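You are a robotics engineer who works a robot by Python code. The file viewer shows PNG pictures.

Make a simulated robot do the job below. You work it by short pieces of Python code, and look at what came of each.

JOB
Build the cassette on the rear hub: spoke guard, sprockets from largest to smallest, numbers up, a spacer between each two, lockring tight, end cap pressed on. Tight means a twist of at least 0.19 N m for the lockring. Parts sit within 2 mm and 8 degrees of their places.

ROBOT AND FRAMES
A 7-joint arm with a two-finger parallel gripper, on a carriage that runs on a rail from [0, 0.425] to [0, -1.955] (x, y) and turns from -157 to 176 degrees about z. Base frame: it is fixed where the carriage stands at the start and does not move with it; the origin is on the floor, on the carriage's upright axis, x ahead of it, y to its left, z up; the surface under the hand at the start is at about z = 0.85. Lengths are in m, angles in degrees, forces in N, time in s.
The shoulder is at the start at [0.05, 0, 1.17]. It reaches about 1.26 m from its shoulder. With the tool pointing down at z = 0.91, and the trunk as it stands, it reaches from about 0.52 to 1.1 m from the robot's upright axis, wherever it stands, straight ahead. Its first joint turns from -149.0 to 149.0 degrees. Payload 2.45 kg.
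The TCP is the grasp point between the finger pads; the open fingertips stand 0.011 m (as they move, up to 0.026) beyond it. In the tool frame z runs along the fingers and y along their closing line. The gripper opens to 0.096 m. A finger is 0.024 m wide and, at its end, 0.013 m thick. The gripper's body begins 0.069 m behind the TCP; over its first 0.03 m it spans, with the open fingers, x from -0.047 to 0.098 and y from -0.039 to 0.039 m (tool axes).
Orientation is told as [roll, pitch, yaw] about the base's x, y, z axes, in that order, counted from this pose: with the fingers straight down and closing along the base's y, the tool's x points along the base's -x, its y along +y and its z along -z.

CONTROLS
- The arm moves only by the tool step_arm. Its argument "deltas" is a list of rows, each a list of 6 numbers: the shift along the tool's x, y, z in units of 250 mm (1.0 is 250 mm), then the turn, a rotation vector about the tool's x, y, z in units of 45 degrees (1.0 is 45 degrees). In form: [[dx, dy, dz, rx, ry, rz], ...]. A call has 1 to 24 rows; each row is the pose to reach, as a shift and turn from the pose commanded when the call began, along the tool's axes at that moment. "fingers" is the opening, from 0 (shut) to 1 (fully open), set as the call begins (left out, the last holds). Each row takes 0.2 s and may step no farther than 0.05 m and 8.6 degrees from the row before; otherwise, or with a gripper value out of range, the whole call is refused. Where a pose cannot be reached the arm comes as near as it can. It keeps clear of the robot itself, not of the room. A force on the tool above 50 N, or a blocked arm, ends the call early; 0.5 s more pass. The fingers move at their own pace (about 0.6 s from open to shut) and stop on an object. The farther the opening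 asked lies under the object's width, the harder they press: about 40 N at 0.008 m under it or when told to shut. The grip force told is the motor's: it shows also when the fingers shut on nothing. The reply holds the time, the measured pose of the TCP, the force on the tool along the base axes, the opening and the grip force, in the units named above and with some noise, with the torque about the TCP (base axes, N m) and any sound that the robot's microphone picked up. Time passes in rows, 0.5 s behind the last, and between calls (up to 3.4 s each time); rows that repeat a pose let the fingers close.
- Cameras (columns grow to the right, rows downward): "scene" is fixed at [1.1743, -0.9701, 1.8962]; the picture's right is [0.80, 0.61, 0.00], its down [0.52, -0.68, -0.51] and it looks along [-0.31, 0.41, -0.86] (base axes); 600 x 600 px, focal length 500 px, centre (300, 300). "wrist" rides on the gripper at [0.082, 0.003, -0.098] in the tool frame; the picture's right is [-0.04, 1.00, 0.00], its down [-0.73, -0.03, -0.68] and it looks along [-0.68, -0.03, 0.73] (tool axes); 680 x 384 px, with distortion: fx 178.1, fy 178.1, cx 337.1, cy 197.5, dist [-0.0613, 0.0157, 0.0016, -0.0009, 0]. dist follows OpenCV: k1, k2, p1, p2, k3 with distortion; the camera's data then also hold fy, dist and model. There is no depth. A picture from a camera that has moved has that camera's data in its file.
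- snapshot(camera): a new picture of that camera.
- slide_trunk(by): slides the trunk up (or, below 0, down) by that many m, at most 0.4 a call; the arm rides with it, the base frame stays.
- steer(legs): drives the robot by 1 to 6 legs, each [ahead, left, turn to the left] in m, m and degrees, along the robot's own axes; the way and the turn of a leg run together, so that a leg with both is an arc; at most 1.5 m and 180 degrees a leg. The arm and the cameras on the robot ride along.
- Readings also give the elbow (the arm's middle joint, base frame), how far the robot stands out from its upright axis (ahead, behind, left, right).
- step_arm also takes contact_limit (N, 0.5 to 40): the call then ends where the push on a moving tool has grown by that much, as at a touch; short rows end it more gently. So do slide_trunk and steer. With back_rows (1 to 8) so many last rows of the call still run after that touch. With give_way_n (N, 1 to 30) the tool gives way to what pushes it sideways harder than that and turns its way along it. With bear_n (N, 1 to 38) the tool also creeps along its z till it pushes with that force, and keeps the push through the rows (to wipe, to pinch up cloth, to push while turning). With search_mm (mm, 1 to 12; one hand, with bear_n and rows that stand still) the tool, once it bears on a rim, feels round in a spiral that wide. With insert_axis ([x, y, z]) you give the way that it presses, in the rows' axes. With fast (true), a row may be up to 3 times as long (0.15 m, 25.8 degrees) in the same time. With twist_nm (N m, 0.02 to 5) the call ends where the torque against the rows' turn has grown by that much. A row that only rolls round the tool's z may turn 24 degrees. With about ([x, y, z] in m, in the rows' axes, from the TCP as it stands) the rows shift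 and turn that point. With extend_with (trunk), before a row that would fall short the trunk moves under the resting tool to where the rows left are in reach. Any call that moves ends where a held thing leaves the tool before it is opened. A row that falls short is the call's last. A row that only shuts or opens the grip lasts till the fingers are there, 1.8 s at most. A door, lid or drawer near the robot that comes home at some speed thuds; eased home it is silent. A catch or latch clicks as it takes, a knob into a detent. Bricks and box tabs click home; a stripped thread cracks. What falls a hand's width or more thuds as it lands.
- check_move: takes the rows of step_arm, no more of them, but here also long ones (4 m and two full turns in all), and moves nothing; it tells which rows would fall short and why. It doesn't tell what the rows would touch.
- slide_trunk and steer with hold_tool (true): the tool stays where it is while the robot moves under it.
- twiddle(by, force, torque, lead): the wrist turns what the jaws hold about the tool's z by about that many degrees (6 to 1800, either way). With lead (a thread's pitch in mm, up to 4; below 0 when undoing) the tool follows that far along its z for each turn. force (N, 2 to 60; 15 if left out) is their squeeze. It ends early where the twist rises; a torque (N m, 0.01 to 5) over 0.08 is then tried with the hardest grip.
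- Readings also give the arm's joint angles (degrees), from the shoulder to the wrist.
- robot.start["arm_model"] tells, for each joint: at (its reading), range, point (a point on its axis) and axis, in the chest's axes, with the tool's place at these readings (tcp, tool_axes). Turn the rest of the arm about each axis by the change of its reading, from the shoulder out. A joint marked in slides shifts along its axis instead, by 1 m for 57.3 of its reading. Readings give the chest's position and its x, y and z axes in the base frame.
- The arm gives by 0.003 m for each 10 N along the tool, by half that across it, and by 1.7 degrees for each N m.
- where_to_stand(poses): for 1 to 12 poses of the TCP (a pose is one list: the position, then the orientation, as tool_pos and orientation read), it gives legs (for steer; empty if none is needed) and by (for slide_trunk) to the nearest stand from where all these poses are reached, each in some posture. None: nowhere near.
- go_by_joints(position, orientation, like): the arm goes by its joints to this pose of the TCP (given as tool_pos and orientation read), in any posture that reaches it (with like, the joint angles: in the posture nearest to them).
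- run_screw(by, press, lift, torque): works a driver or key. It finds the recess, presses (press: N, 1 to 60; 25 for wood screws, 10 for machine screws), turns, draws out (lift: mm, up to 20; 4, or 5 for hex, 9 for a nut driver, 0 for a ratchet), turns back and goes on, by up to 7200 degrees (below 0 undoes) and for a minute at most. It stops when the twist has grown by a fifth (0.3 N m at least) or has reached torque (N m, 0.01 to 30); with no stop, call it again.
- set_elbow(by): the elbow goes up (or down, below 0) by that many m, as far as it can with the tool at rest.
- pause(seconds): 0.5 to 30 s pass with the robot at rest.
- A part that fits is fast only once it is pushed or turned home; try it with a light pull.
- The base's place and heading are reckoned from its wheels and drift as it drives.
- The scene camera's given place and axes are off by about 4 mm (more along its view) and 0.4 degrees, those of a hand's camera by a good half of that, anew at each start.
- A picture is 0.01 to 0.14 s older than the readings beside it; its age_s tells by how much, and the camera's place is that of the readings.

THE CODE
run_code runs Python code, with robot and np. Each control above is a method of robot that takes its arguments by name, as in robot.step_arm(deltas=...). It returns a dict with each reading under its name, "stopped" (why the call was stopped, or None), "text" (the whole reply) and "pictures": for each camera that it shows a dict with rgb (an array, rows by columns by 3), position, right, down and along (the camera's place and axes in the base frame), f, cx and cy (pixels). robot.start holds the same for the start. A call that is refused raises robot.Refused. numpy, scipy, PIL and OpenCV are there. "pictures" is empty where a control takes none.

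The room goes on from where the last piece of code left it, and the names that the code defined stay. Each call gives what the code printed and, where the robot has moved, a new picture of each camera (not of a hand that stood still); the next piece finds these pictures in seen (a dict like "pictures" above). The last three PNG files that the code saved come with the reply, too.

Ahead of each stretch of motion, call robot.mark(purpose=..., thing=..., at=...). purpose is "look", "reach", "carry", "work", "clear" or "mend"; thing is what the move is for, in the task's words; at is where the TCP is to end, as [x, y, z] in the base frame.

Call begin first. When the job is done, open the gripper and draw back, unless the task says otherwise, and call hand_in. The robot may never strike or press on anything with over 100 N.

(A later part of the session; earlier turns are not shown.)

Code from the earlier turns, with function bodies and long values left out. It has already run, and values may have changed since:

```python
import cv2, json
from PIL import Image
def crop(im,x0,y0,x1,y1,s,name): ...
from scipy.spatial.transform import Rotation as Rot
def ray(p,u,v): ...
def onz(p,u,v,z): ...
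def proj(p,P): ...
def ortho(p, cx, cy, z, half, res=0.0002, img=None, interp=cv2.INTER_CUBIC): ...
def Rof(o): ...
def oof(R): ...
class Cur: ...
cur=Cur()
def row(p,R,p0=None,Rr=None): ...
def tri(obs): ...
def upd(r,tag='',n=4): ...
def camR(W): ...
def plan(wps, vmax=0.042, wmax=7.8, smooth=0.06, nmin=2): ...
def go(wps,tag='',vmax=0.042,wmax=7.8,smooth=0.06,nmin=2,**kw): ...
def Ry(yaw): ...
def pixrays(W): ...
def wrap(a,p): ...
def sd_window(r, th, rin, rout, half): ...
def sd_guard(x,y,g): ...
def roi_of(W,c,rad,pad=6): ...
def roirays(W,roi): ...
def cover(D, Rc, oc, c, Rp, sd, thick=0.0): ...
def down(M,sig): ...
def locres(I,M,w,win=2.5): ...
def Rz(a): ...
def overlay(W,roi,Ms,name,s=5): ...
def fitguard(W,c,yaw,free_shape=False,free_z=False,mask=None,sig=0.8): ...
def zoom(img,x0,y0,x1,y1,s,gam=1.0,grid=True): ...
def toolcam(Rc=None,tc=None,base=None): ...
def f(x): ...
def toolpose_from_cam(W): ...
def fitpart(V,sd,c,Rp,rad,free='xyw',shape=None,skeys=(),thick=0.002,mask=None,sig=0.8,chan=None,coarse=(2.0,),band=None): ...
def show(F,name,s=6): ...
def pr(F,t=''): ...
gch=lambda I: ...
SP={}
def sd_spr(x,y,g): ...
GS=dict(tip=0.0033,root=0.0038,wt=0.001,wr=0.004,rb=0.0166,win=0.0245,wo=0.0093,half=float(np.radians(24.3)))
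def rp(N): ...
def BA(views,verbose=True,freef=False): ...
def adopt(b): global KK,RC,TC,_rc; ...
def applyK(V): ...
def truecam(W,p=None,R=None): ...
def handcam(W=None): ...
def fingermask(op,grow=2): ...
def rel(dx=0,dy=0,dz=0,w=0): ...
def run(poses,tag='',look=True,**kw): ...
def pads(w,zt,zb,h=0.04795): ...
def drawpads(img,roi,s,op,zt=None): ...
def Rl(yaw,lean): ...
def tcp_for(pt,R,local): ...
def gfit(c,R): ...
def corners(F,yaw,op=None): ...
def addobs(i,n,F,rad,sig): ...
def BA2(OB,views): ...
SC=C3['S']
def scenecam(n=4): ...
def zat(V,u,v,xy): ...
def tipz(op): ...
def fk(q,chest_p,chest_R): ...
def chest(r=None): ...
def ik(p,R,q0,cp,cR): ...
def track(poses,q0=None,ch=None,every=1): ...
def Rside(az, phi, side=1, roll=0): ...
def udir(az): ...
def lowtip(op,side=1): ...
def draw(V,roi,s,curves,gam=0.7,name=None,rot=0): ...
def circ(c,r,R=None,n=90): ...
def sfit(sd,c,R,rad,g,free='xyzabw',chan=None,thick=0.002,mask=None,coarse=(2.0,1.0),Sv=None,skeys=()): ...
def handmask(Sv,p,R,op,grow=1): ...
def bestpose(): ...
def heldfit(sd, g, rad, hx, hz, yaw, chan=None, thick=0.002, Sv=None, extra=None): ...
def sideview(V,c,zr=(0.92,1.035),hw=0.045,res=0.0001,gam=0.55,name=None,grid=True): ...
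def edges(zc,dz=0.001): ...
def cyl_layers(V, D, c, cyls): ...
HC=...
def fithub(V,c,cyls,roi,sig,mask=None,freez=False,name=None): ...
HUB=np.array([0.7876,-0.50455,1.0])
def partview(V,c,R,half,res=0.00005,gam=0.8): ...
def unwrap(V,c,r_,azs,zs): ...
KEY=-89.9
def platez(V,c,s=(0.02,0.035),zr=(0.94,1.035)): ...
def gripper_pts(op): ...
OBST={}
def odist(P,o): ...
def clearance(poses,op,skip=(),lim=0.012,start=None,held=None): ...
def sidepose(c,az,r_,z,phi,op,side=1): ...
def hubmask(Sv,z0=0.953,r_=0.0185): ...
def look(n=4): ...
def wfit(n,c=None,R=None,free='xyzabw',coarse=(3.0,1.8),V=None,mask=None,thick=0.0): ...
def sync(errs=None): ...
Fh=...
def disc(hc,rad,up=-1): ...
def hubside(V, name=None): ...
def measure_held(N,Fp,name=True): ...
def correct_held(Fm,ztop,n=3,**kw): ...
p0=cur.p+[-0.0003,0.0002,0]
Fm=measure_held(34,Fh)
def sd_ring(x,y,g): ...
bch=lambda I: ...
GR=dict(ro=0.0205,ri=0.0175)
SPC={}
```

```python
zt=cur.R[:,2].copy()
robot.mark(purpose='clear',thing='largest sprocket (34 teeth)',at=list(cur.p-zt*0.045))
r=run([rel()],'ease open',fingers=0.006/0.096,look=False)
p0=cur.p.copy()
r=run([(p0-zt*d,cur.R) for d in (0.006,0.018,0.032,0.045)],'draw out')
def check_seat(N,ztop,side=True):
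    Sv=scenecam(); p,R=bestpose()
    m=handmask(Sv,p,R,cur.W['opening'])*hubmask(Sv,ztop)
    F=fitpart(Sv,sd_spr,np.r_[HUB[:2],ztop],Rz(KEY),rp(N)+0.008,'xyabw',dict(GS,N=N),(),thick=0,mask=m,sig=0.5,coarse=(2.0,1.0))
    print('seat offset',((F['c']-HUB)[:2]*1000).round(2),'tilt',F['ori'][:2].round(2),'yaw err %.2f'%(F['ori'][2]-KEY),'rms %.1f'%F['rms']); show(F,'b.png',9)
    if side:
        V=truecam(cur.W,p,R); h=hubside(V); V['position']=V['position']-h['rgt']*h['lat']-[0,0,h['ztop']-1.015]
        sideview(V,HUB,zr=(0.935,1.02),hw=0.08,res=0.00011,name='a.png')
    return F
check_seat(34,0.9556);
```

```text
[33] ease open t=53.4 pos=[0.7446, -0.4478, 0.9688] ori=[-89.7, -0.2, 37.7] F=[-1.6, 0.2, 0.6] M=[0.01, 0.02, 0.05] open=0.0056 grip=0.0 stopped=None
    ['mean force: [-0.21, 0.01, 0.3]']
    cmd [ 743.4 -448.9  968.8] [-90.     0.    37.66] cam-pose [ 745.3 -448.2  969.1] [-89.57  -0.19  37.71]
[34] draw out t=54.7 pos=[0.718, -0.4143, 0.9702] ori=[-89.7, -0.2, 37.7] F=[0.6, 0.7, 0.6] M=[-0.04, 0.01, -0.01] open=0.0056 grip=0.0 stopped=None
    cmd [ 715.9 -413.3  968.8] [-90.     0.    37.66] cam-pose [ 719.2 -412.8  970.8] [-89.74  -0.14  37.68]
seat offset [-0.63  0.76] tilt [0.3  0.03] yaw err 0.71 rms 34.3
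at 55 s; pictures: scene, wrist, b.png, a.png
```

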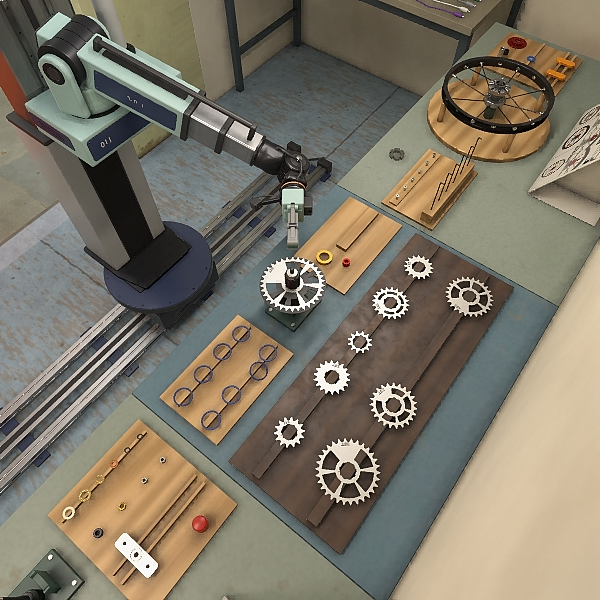

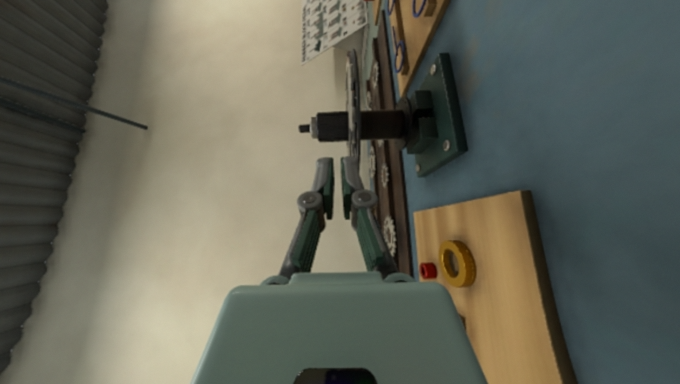

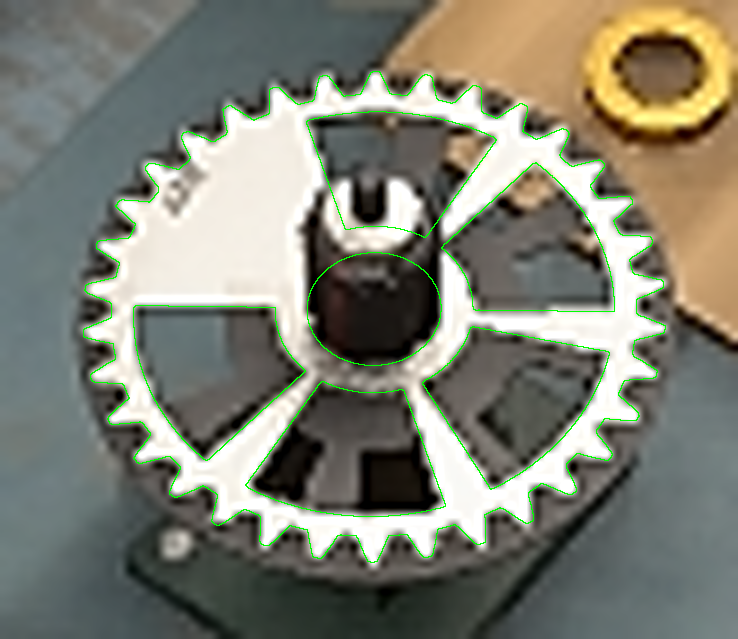

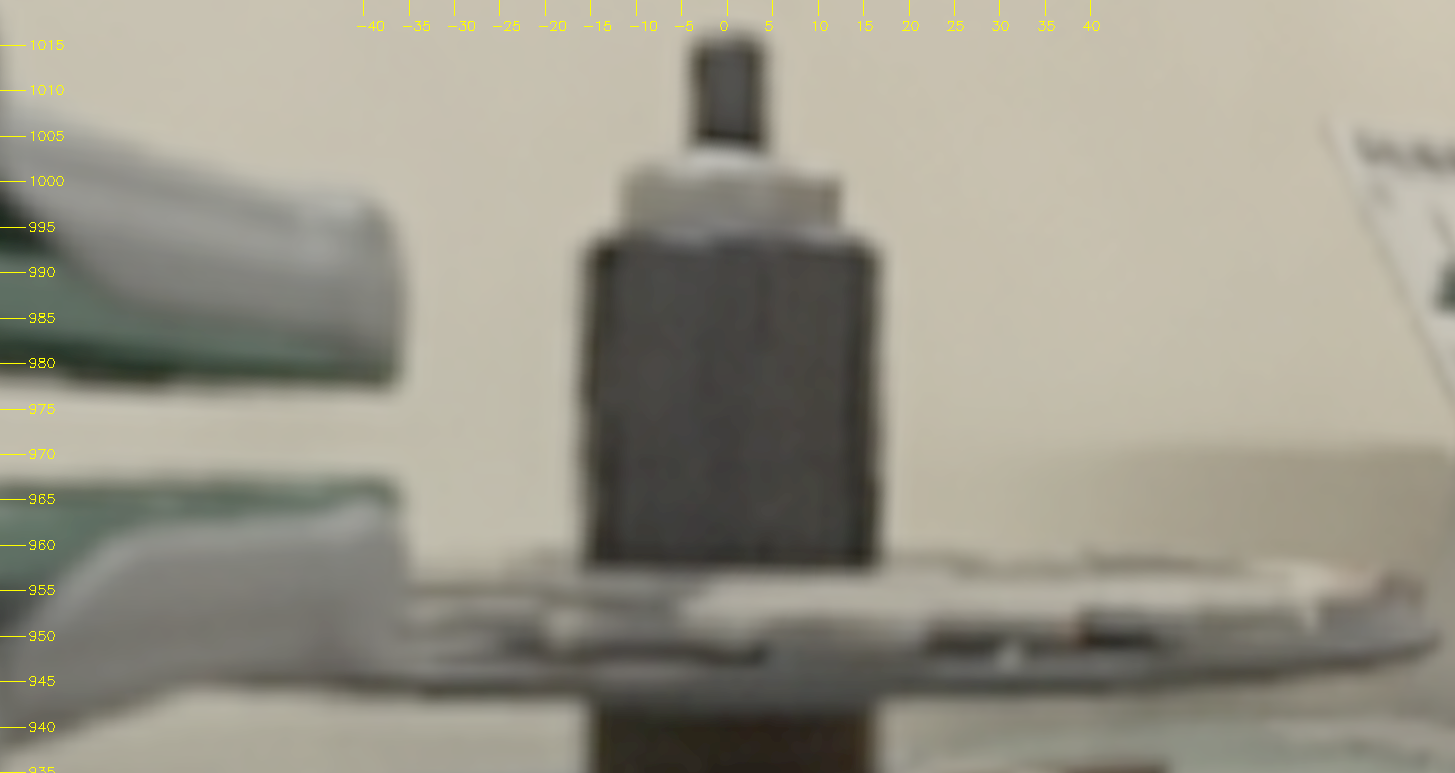

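```python
del OBST['A']; OBST['stack']=('c',HUB[:2],0.072,0.952,0.956)
sync()
OS=0.054
def topose(c,ztip,yaw,op): return np.r_[c[:2],ztip+tipz(op)],Ry(yaw)
tgt=topose(SPC['n1'],0.888,90,OS)
ps=plan([(np.array([0.69,-0.43,1.02]),Rside(-38,22)),(np.array([0.685,-0.55,1.03]),Rside(-12,66)),(tgt[0]+[-0.01,-0.005,0.05],Ry(90)),tgt],smooth=0.05)
clearance(ps,OS,lim=0.02); track(ps,every=3); print(robot.check_move(deltas=[row(p,R) for p,R in ps])['text'])
```

```text
sync [ 717.8 -413.4  970. ] [-89.8   -0.12  37.68]
clearance: {'finger-spacers': (np.float64(14.0), 16), 'finger-guard': (np.float64(16.9), 0)}
0 [ 0.715 -0.415  0.975] [-17.  71.   4.   4. -95. -68.  19.] wrist [ 0.579 -0.247  0.984]
3 [ 0.693 -0.429  1.014] [-13.  81.   1.   1. -72. -51.  -4.] wrist [ 0.536 -0.299  1.087]
6 [ 0.688 -0.476  1.024] [ -2.  89.   1.   1. -34. -47. -48.] wrist [ 0.542 -0.391  1.159]
9 [ 0.686 -0.528  1.028] [  9.  95.   2.   2.  -6. -63. -82.] wrist [ 0.578 -0.491  1.212]
12 [ 0.709 -0.597  0.997] [  16.   93.    5.    5.    2.  -81. -101.] wrist [ 0.663 -0.59   1.209]
15 [ 0.741 -0.643  0.926] [  18.   88.    8.    8.   -0.  -88. -109.] wrist [ 0.741 -0.643  1.142]
16 [ 0.744 -0.642  0.912] [  18.   87.    8.    8.   -0.  -87. -109.] wrist [ 0.744 -0.642  1.129]
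every row is in reach
at 55 s; pictures: scene, wrist
```

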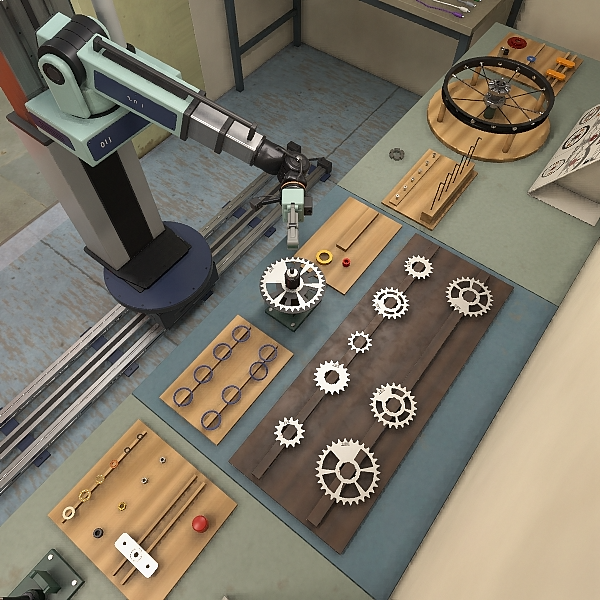

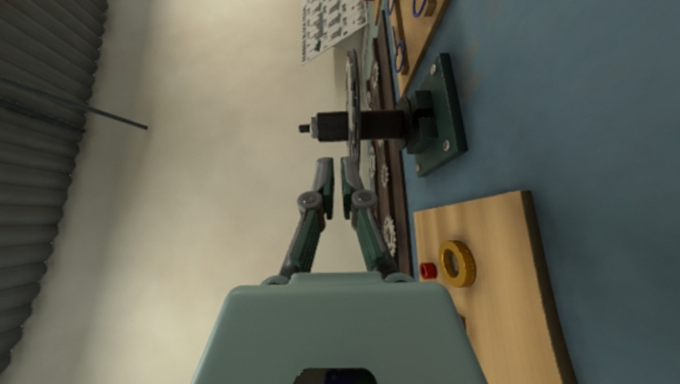

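```python
robot.mark(purpose='reach',thing='spacer',at=list(tgt[0]-[0,0,0.02]))
r=run(ps,'above spacer 1',fingers=OS/0.096)
def rfit(c,R=None,free='xyz',skeys=(),g=None,V=None,coarse=(3,1.8),thick=0.0028,mask=None,chan=None,rad=0.027):
    V=truecam(cur.W) if V is None else V; m=fingermask(V['opening'])
    F=fitpart(V,sd_ring,c,np.eye(3) if R is None else R,rad,free,g or GR,skeys,thick=thick,sig=0.9,coarse=coarse,mask=m if mask is None else m*mask,chan=chan or bch)
    F['hc']=V['tR'].T@(F['c']-V['tp']); F['hR']=V['tR'].T@F['R']; pr(F); print('   in hand',(F['hc']*1000).round(2)); return F
F=rfit(SPC['n1'],free='xy',skeys=('ro','ri')); show(F,'a.png',14)
F2=rfit(SPC['n2'],free='xy',skeys=('ro','ri')); F3=rfit(SPC['f1'],free='xy',skeys=('ro','ri'))
Image.fromarray(zoom(cur.W['rgb'],120,0,460,240,4.2,0.8)).save('b.png')
```

```text
[35] above spacer 1 t=58.6 pos=[0.743, -0.6397, 0.9112] ori=[-0.1, 0.1, 90.0] F=[0.2, -0.3, 0.7] M=[0.0, 0.02, -0.02] open=0.0537 grip=0.1 stopped=None
    cmd [ 743.9 -641.8  912.2] [ 0.  0. 90.] cam-pose [ 742.7 -638.8  912. ] [-0.29  0.06 90.05]
 [ 743.64 -643.52  873.  ] [0. 0. 0.] rms 2.50 {'ro': 20.5, 'ri': 17.34}
   in hand [ 4.68 -0.71 39.04]
 [ 739.89 -702.69  873.  ] [0. 0. 0.] rms 2.32 {'ro': 20.57, 'ri': 17.41}
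   in hand [63.85  3.09 39.08]
 [ 822.51 -643.27  873.  ] [0. 0. 0.] rms 3.19 {'ro': 20.44, 'ri': 17.49}
   in hand [  4.5  -79.58  39.44]
at 59 s; pictures: scene, wrist, a.png, b.png
```

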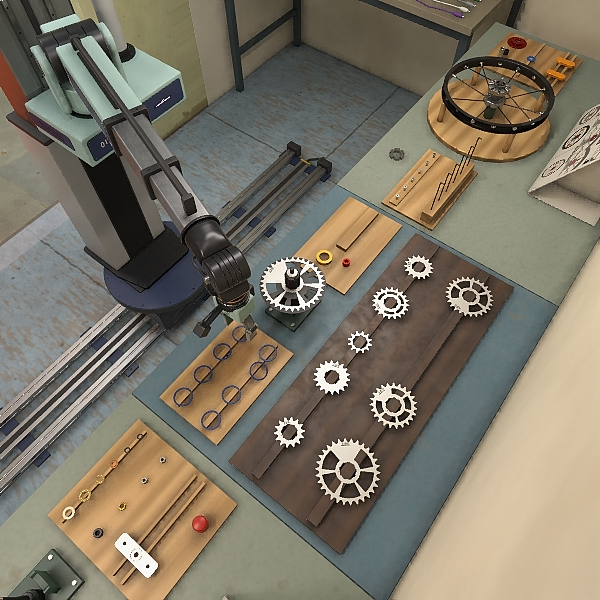

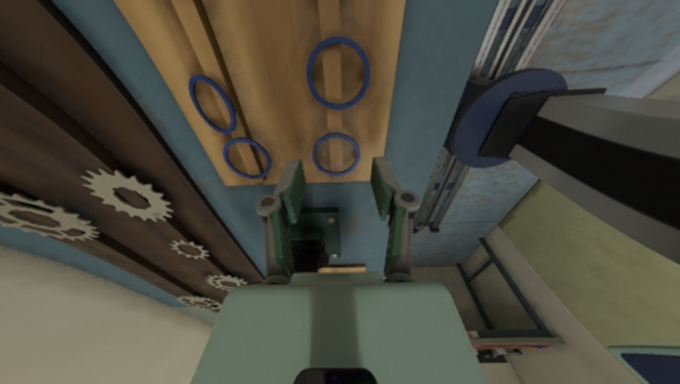

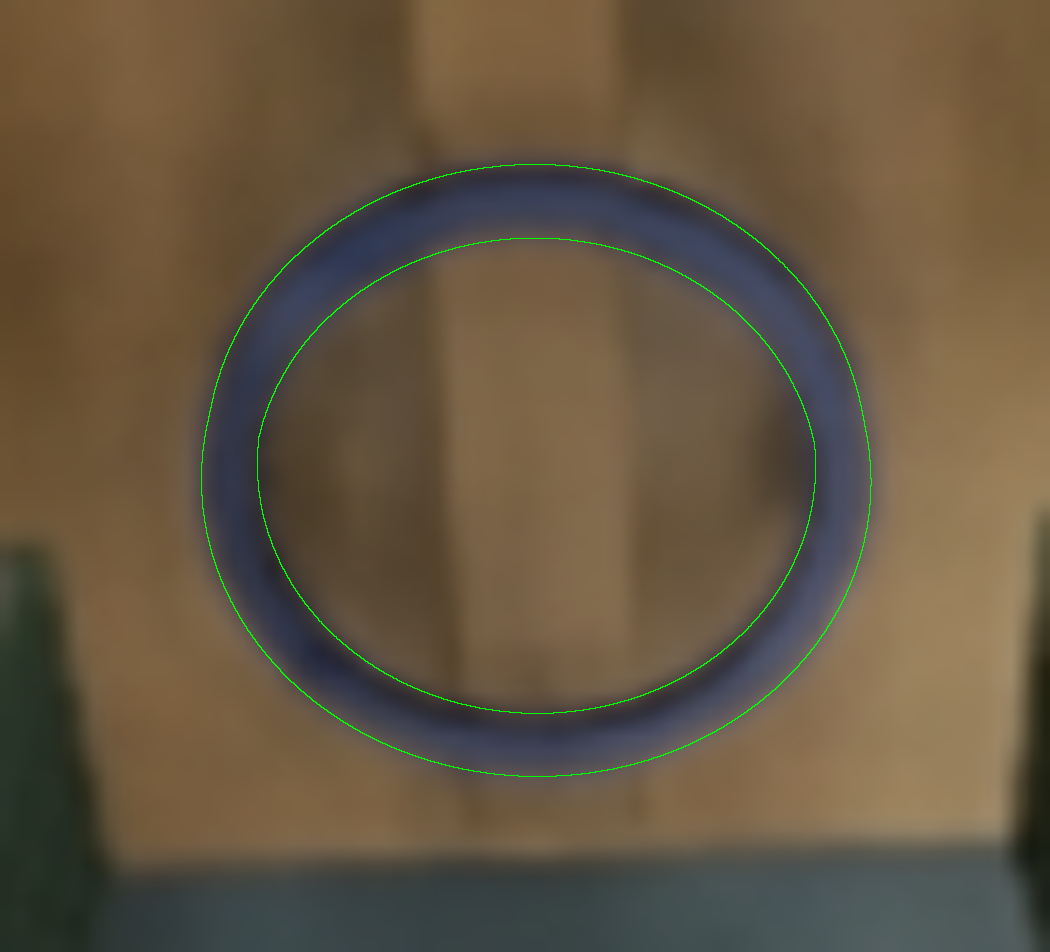

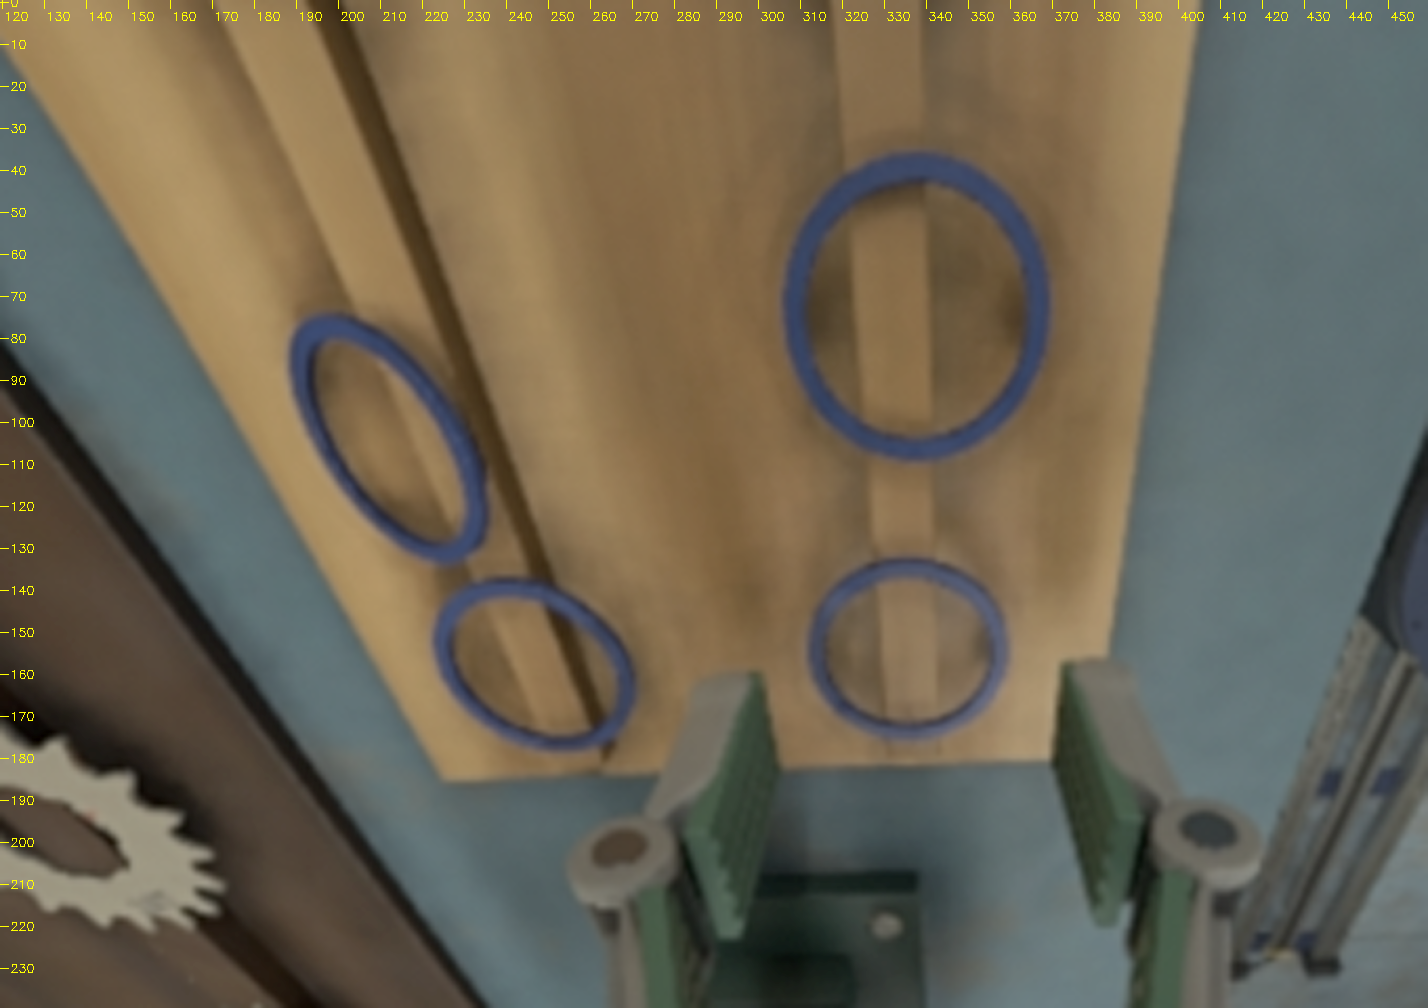

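```python
FF=wfit('F'); eF=FF['c']-SP['F']['c']
GR=dict(ro=0.0206,ri=0.0175)
Fa=rfit(SPC['n1']); Fb=rfit(SPC['n2']); Fc=rfit(SPC['f1'])
Ft=rfit(SPC['f2']+[0,0,-0.003],Rot.from_euler('y',28,degrees=True).as_matrix(),free='xyzab'); show(Ft,'b.png',10)
print('spacer top z',[(F_['c']-eF)[2] for F_ in (Fa,Fb,Fc)],'tilted',Ft['c']-eF,Ft['R'][:,2])
```

```text
F [ 969.96 -603.15  873.39] [   0.1     0.48 -163.14] vs stored [-0.8  -1.95  0.7 ] rms 6.2
 [ 743.67 -642.96  872.03] [0. 0. 0.] rms 2.50 {'ro': 20.6, 'ri': 17.5}
   in hand [ 4.13 -0.74 40.01]
 [ 739.89 -702.63  872.55] [0. 0. 0.] rms 2.30 {'ro': 20.6, 'ri': 17.5}
   in hand [63.79  3.09 39.53]
 [ 822.97 -642.83  872.23] [0. 0. 0.] rms 3.20 {'ro': 20.6, 'ri': 17.5}
   in hand [  4.07 -80.03  40.21]
 [ 834.96 -687.73  869.19] [ 0.11 23.59  0.05] rms 3.81 {'ro': 20.6, 'ri': 17.5}
   in hand [ 48.97 -91.97  43.36]
spacer top z [np.float64(0.8713296280726297), np.float64(0.8718511337547216), np.float64(0.8715340111683896)] tilted [ 0.8358 -0.6858  0.8685] [ 0.4003 -0.0016  0.9164]
at 59 s; pictures: b.png
```

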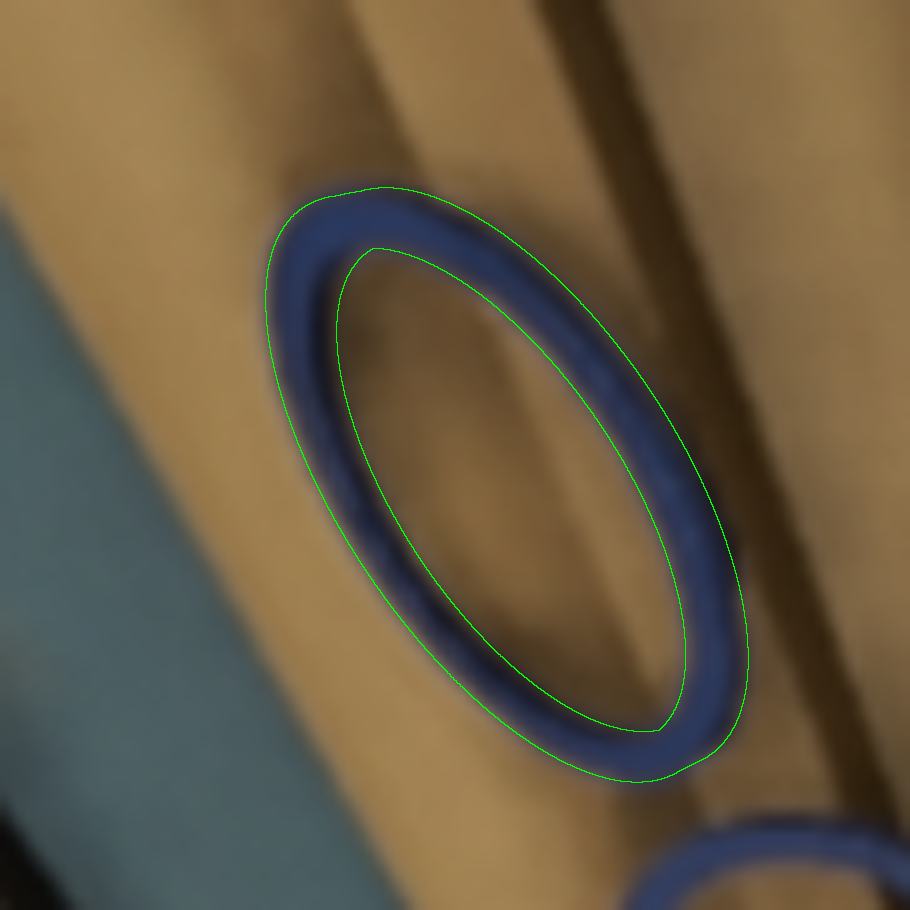

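```python
GR=dict(ro=0.0205,ri=0.0174)
def down_to(F,ztool,hx=0.0,n=3,**kw):
    d=(F['hc']-[hx,0,ztool])*1000
    fr=[(0.75,0.35),(1,0.75),(1,1)] if n==3 else [(0.5,0.2),(0.9,0.5),(1,0.8),(1,1)]
    return run([rel(d[0]*a,d[1]*a,d[2]*b) for a,b in fr],'down round part',**kw)
Fa=rfit(SPC['n1'])
r=down_to(Fa,0.0215)
F=rfit(Fa['c'])
if abs(F['hc'][2]-0.0215)<0.002 and abs(F['hc'][0])<0.005:
    r=run([rel()],'grip spacer',fingers=0.036/0.096)
    Fs=rfit(F['c'],free='xyzab'); show(Fs,'a.png',12)
```

```text
[ 743.65 -643.37  872.74] [0. 0. 0.] rms 2.50 {'ro': 20.5, 'ri': 17.4}
   in hand [ 4.54 -0.72 39.3 ]
[36] down round part t=59.5 pos=[0.7447, -0.6469, 0.8924] ori=[-0.1, 0.1, 90.0] F=[-0.3, -0.2, -0.3] M=[0.01, -0.03, -0.02] open=0.0537 grip=0.0 stopped=None
    cmd [ 744.7 -646.4  894.4] [ 0.  0. 90.] cam-pose [ 743.4 -647.4  892.7] [-0.32  0.03 90.  ]
 [ 742.09 -645.78  871.95] [0. 0. 0.] rms 2.59 {'ro': 20.5, 'ri': 17.4}
   in hand [-1.59  1.46 20.71]
[37] grip spacer t=60.4 pos=[0.7447, -0.647, 0.8923] ori=[-0.2, 0.1, 90.0] F=[0.1, -0.8, -0.6] M=[0.01, 0.0, 0.03] open=0.042 grip=23.6 stopped=None
    ['mean force: [0.1, -0.12, 0.21]']
    cmd [ 744.7 -646.4  894.4] [ 0.  0. 90.] cam-pose [ 743.4 -647.5  892.6] [-0.32  0.04 90.  ]
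 [ 743.32 -645.45  871.33] [ 0.81 -0.65 -0.  ] rms 2.40 {'ro': 20.5, 'ri': 17.4}
   in hand [-2.04  0.16 21.22]
at 60 s; pictures: scene, wrist, a.png
```

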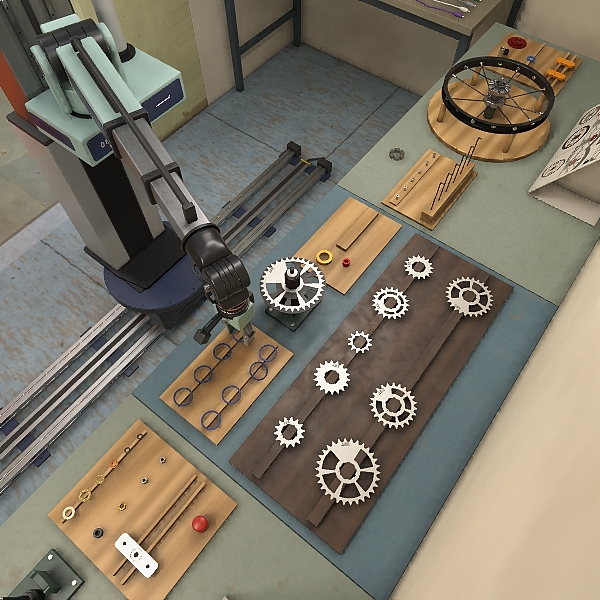

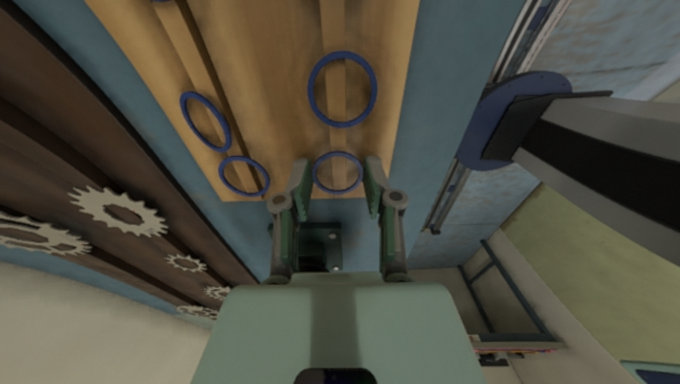

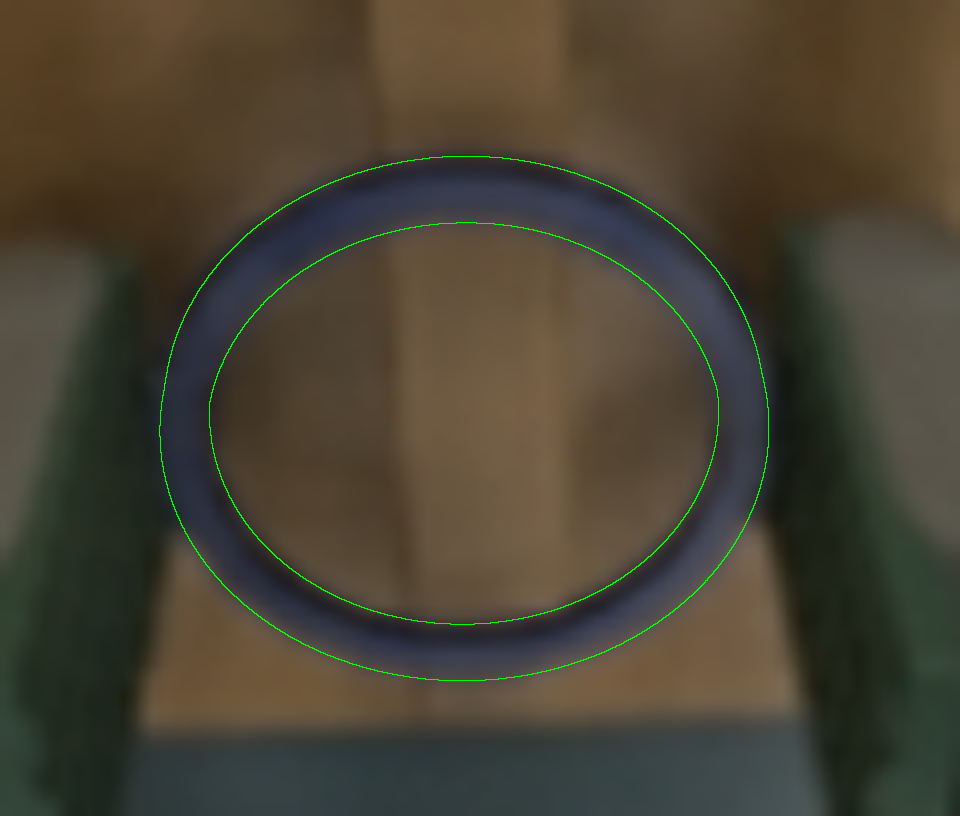

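```python
def ring_pts(hc,rad=0.0205):
    a=np.linspace(0,2*np.pi,24,endpoint=False); return np.stack([hc[0]+rad*np.cos(a),hc[1]+rad*np.sin(a),0*a+hc[2]+0.003],1)
def carry_top(hc,Rt,via,ztop=1.0075,op=0.042,rad=0.0205,skip=('spacers',)):
    ph=tcp_for(np.r_[HUB[:2],ztop],Rt,hc); d=(np.r_[via[-1][0][:2],0]-np.r_[ph[:2],0]); d/=np.linalg.norm(d)
    ps=plan(via+[(ph+d*0.04+[0,0,0.03],Rt),(ph+[0,0,0.022],Rt)],vmax=0.04,smooth=0.05)+[(ph+[0,0,z],Rt) for z in (0.012,0.004,0)]
    clearance(ps,op,skip=skip,held=ring_pts(hc,rad),lim=0.012); return ps,ph
sync()
ps,ph=carry_top(Fs['hc'],Ry(90),[(cur.p+[0,0,0.05],Ry(90)),(cur.p+[0.012,0.025,0.115],Ry(90))])
robot.mark(purpose='carry',thing='spacer',at=list(ph-[0,0,0.045]))
r=run(ps,'spacer over hub')
def hub_top(Fs,held_sd=None,name='a.png',rad=0.0205,rin=0.0174,thick=0.0028):
    # hub's axis and height in the wrist picture, with the held ring and the fingers masked out
    V=truecam(cur.W); c=V['tp']+V['tR']@Fs['hc']; Rp=V['tR']@Fs['hR']
    uv=proj(V,np.vstack([circ(HUB,0.0135),circ(HUB+[0,0,0.015],0.0055)])); roi=(int(uv[:,0].min())-4,int(uv[:,1].min())-4,int(uv[:,0].max())+5,int(uv[:,1].max())+5)
    m=fingermask(V['opening']).astype(float); D=roirays(V,roi)
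    M=down(cover(D,camR(V),V['position'],c,Rp,lambda a,b:sd_ring(a,b,dict(ro=rad,ri=rin)),thick),1.0)
    m[roi[1]:roi[3],roi[0]:roi[2]]*=(M<0.05)
    h=HUB.copy()
    for it in range(2):
        keep=np.zeros_like(m,np.uint8); cv2.fillConvexPoly(keep,cv2.convexHull(proj(V,np.vstack([circ(h,0.0145),circ(h+[0,0,0.015],0.0065)])).round().astype(np.int32)),1)
        cy=[(r_,z0+h[2]-1,z1+h[2]-1) for r_,z0,z1 in HC[2:]]
        h,rms=fithub(V,h,cy,roi,0.9,mask=m*keep,freez=True,name=name)
    print('hub in view',((h-HUB)*1000).round(2),'rms %.1f'%rms,' part - hub',((c-h)*1000).round(2))
    return V,h,c
V=truecam(cur.W)
Image.fromarray(zoom(cur.W['rgb'],260,110,420,230,9,0.6)).save('b.png')
V,h,c=hub_top(Fs)
FA=wfit('A',np.r_[HUB[:2],0.9556],Rz(KEY+0.7),coarse=(2,),mask=None); show(FA,'c.png',5)
```

```text
sync [ 744.2 -647.   893. ] [-0.21  0.05 90.  ]
clearance: {'finger-hub': (np.float64(4.5), 11), 'held-hub': (np.float64(5.4), 11), 'finger-board3': (np.float64(11.8), 0)}
[38] spacer over hub t=63.2 pos=[0.7878, -0.5057, 1.0303] ori=[0.3, 0.1, 90.0] F=[0.6, 0.4, -1.2] M=[0.0, 0.01, -0.03] open=0.042 grip=23.7 stopped=None
    cmd [ 787.8 -506.6 1028.7] [ 0.  0. 90.] cam-pose [ 787.9 -504.3 1031.3] [ 0.41 -0.05 90.01]
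hub in view [ 0.4   0.68 -2.13] rms 22.2  part - hub [-0.41  1.62 12.16]
A [ 787.54 -504.94  957.56] [ -0.09   0.05 -89.1 ] vs stored [-322.73 -100.93   84.87] rms 13.2
at 63 s; pictures: scene, wrist, b.png, a.png, c.png
```

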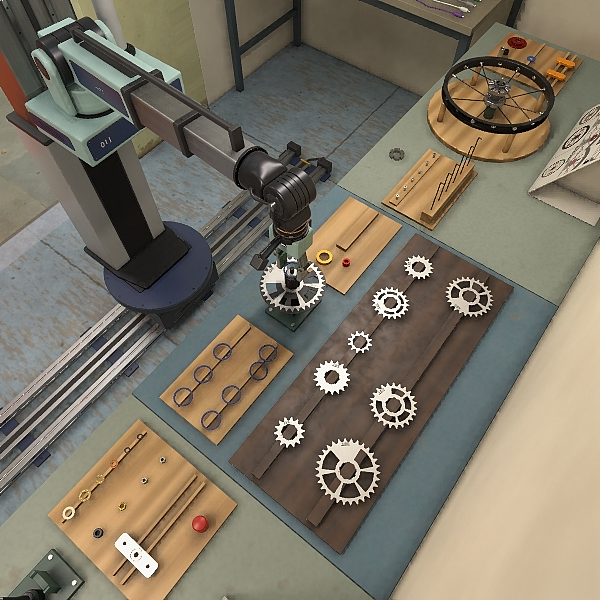

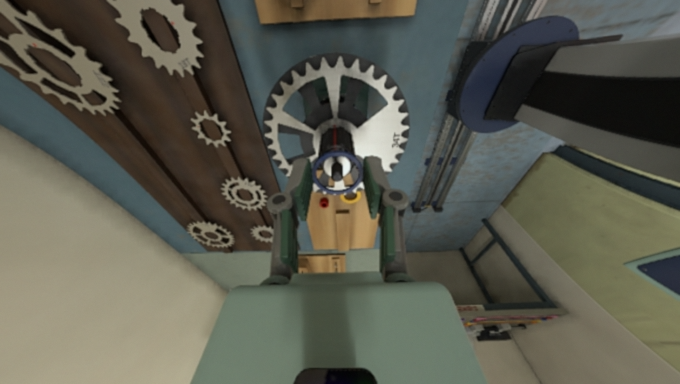

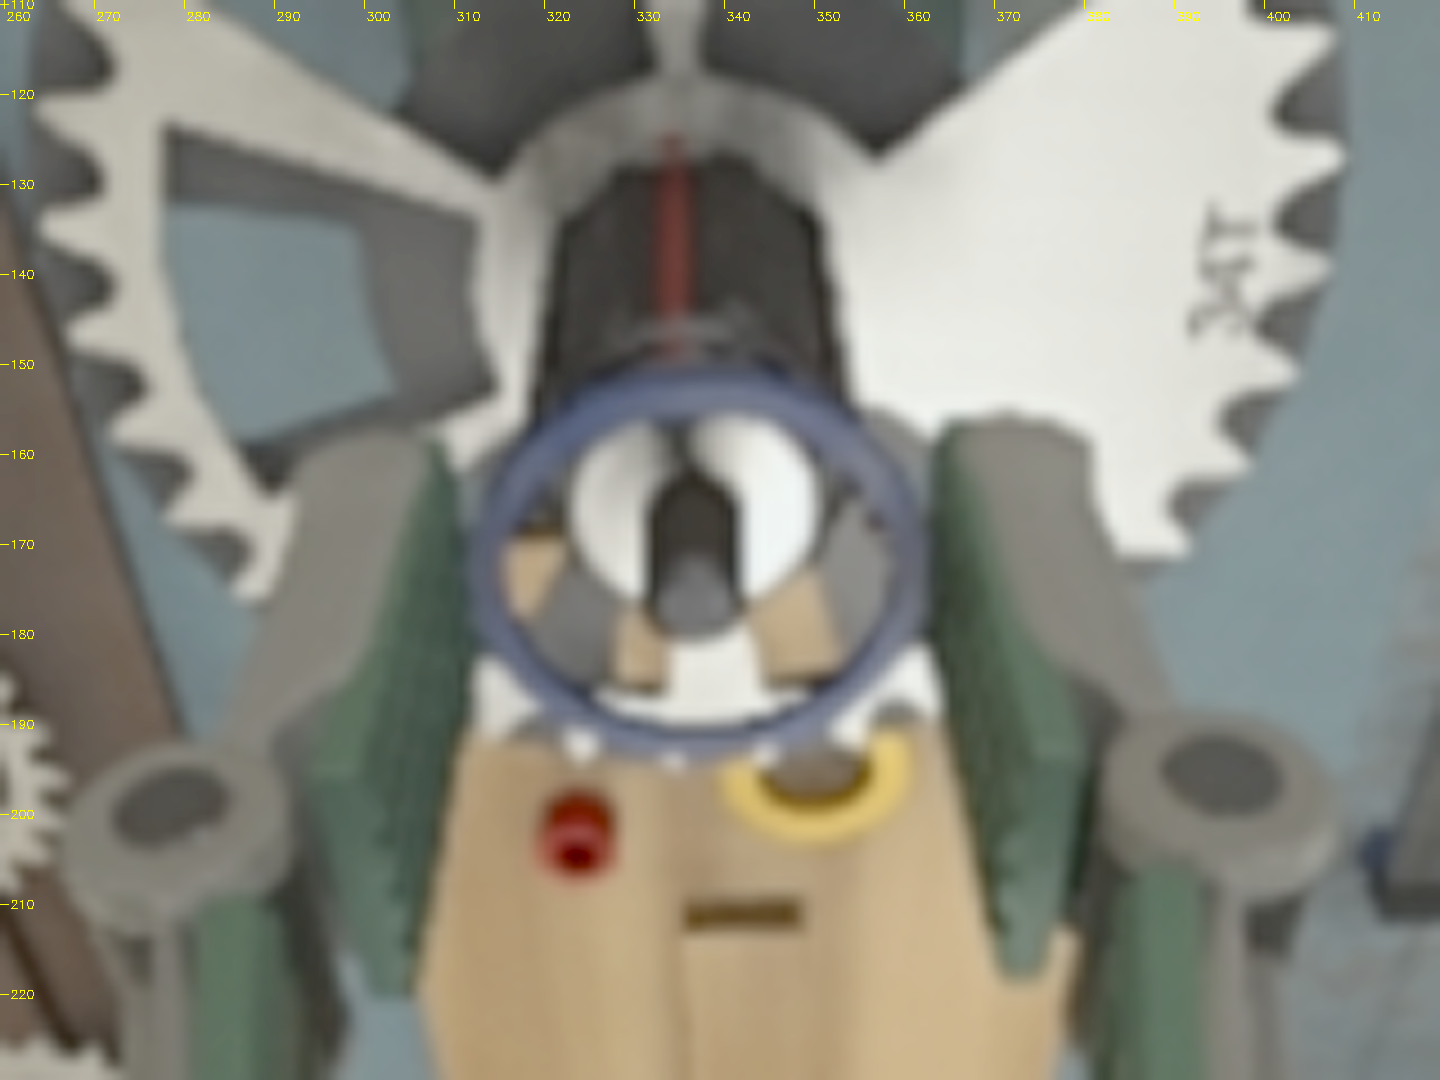

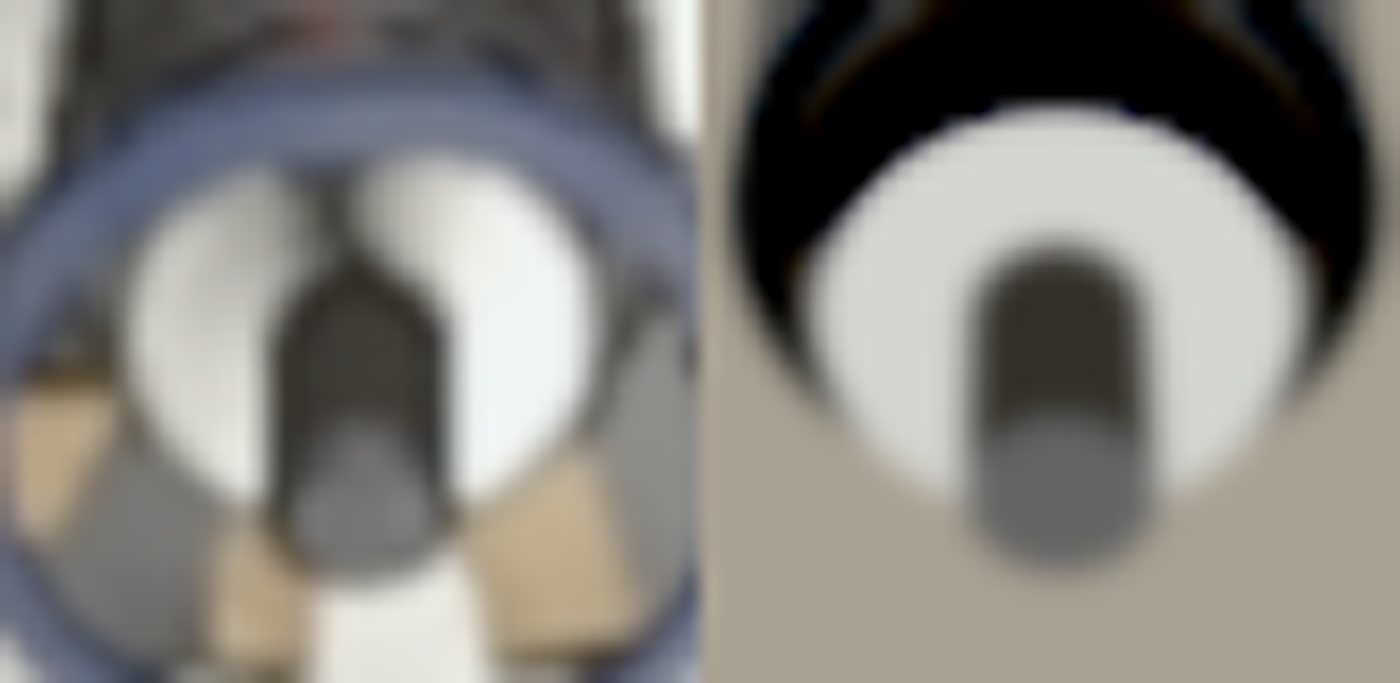

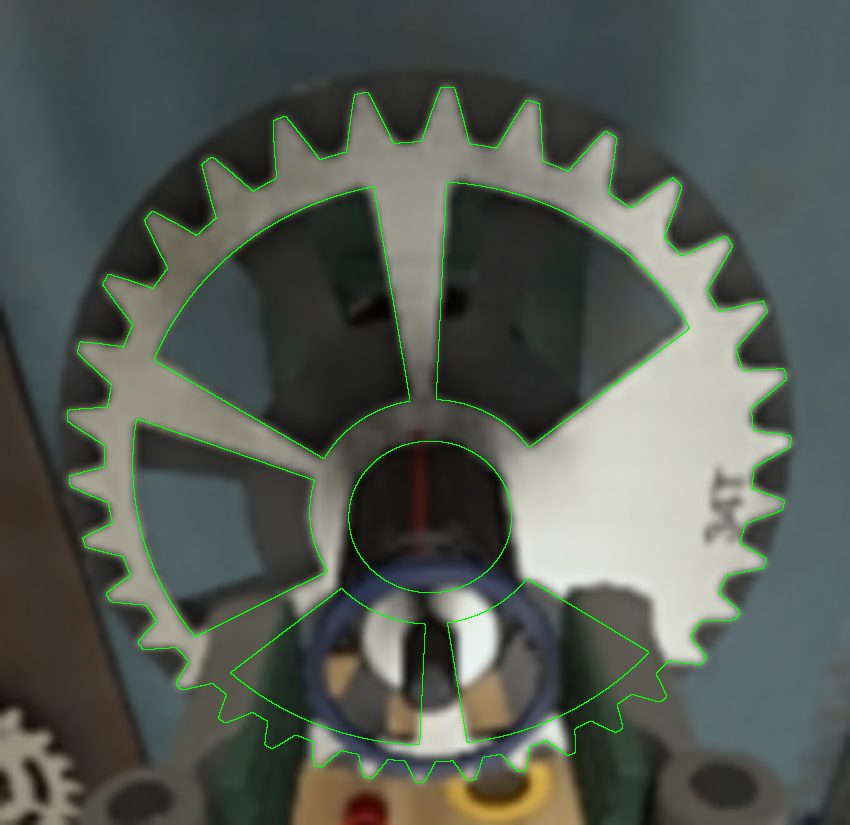

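```python
STK=[dict(N=34,off=np.array([-0.00063,0.00076]),z=0.9556,yaw=KEY+0.75)]
def hubloc(Fs=None,name='c.png',k=-1):
    # hub's axis in this wrist view, from the top sprocket of the stack
    V=truecam(cur.W); s=STK[k]; c=np.r_[HUB[:2]+s['off'],s['z']]
    m=np.ones((384,680),np.uint8)
    cv2.fillConvexPoly(m,cv2.convexHull(proj(V,np.vstack([circ(np.r_[HUB[:2],s['z']],0.0215),circ(HUB,0.0185),circ(HUB+[0,0,0.016],0.007)])).round().astype(np.int32)),0)
    if Fs is not None:
        cv2.fillConvexPoly(m,cv2.convexHull(proj(V,circ(V['tp']+V['tR']@Fs['hc'],Fs.get('rad',0.0205)+0.002,V['tR']@Fs['hR'])).round().astype(np.int32)),0)
    m=cv2.erode(m,np.ones((3,3),np.uint8))*fingermask(V['opening'])
    F=fitpart(V,sd_spr,c,Rz(s['yaw']),rp(s['N'])+0.01,'xyzw',dict(GS,N=s['N']),(),thick=0,sig=0.9,coarse=(2.5,1.6),mask=m)
    e=F['c']-c; print('stack in view',(e*1000).round(2),'yaw %.2f rms %.1f'%(F['ori'][2]-s['yaw'],F['rms']))
    if name: show(F,name,5)
    return V,HUB+e
def stub_at(V,h,Fs,name='a.png',rad=0.0205,rin=0.0174,thick=0.0028):
    c=V['tp']+V['tR']@Fs['hc']; Rp=V['tR']@Fs['hR']
    uv=proj(V,np.vstack([circ(h,0.0135),circ(h+[0,0,0.015],0.0055)])); roi=(int(uv[:,0].min())-4,int(uv[:,1].min())-4,int(uv[:,0].max())+5,int(uv[:,1].max())+5)
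    m=fingermask(V['opening']).astype(float); D=roirays(V,roi)
    M=down(cover(D,camR(V),V['position'],c,Rp,lambda a,b:sd_ring(a,b,dict(ro=rad,ri=rin)),thick),1.0)
    m[roi[1]:roi[3],roi[0]:roi[2]]*=(M<0.05)
    keep=np.zeros_like(m,np.uint8); cv2.fillConvexPoly(keep,cv2.convexHull(proj(V,np.vstack([circ(h,0.0145),circ(h+[0,0,0.015],0.0065)])).round().astype(np.int32)),1)
    cy=[(r_ if r_!=0.0122 else 0.0116,z0+h[2]-1,z1+h[2]-1) for r_,z0,z1 in HC[2:]]
    h2,rms=fithub(V,h,cy,roi,0.9,mask=m*keep,name=name); return h2
V,h=hubloc(Fs); c=V['tp']+V['tR']@Fs['hc']; print('ring-hub',(c-h)*1000,'by stub',(c-stub_at(V,h,Fs))*1000)
d=h+[0,0,0.0]-c; q,Q=toolpose_from_cam(cur.W); cur.R=Q; Rt=Ry(90); piv=cur.p+cur.R@Fs['hc']
r=run([(piv+d*[a,a,b]-Rt@Fs['hc'],Rt) for a,b in ((0.7,0.3),(1,0.7),(1,1))],'centre spacer')
Fs2=rfit(truecam(cur.W)['tp']+Rt@Fs['hc'],free='xyab',coarse=(1.5,))
V,h=hubloc(Fs); c=V['tp']+V['tR']@Fs['hc']; print('ring-hub',(c-h)*1000,'by stub',(c-stub_at(V,h,Fs))*1000)
Image.fromarray(zoom(cur.W['rgb'],290,135,385,210,14,0.6)).save('b.png')
```

```text
stack in view [ 0.58 -1.13  1.9 ] yaw 0.02 rms 7.0
ring-hub [-0.5901  3.4271  8.1396] by stub [-0.3082  4.0522  8.1396]
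[39] centre spacer t=64.2 pos=[0.7887, -0.5082, 1.0219] ori=[-0.4, 0.0, 90.0] F=[-0.1, -0.5, -0.6] M=[0.05, -0.02, 0.02] open=0.042 grip=23.4 stopped=None
    cmd [ 788.2 -510.  1020.6] [ 0.  0. 90.] cam-pose [ 788.4 -508.6 1022.5] [-0.43  0.1  90.06]
 [ 788.24 -506.37 1001.26] [ 1.15 -0.55 -0.01] rms 5.94 {'ro': 20.5, 'ri': 17.4}
   in hand [-2.23  0.36 21.22]
stack in view [ 0.85 -2.37  1.81] yaw 0.08 rms 7.1
ring-hub [-0.0077  0.356  -0.5521] by stub [ 0.4877  0.4457 -0.5521]
at 64 s; pictures: scene, wrist, c.png, a.png, b.png
```

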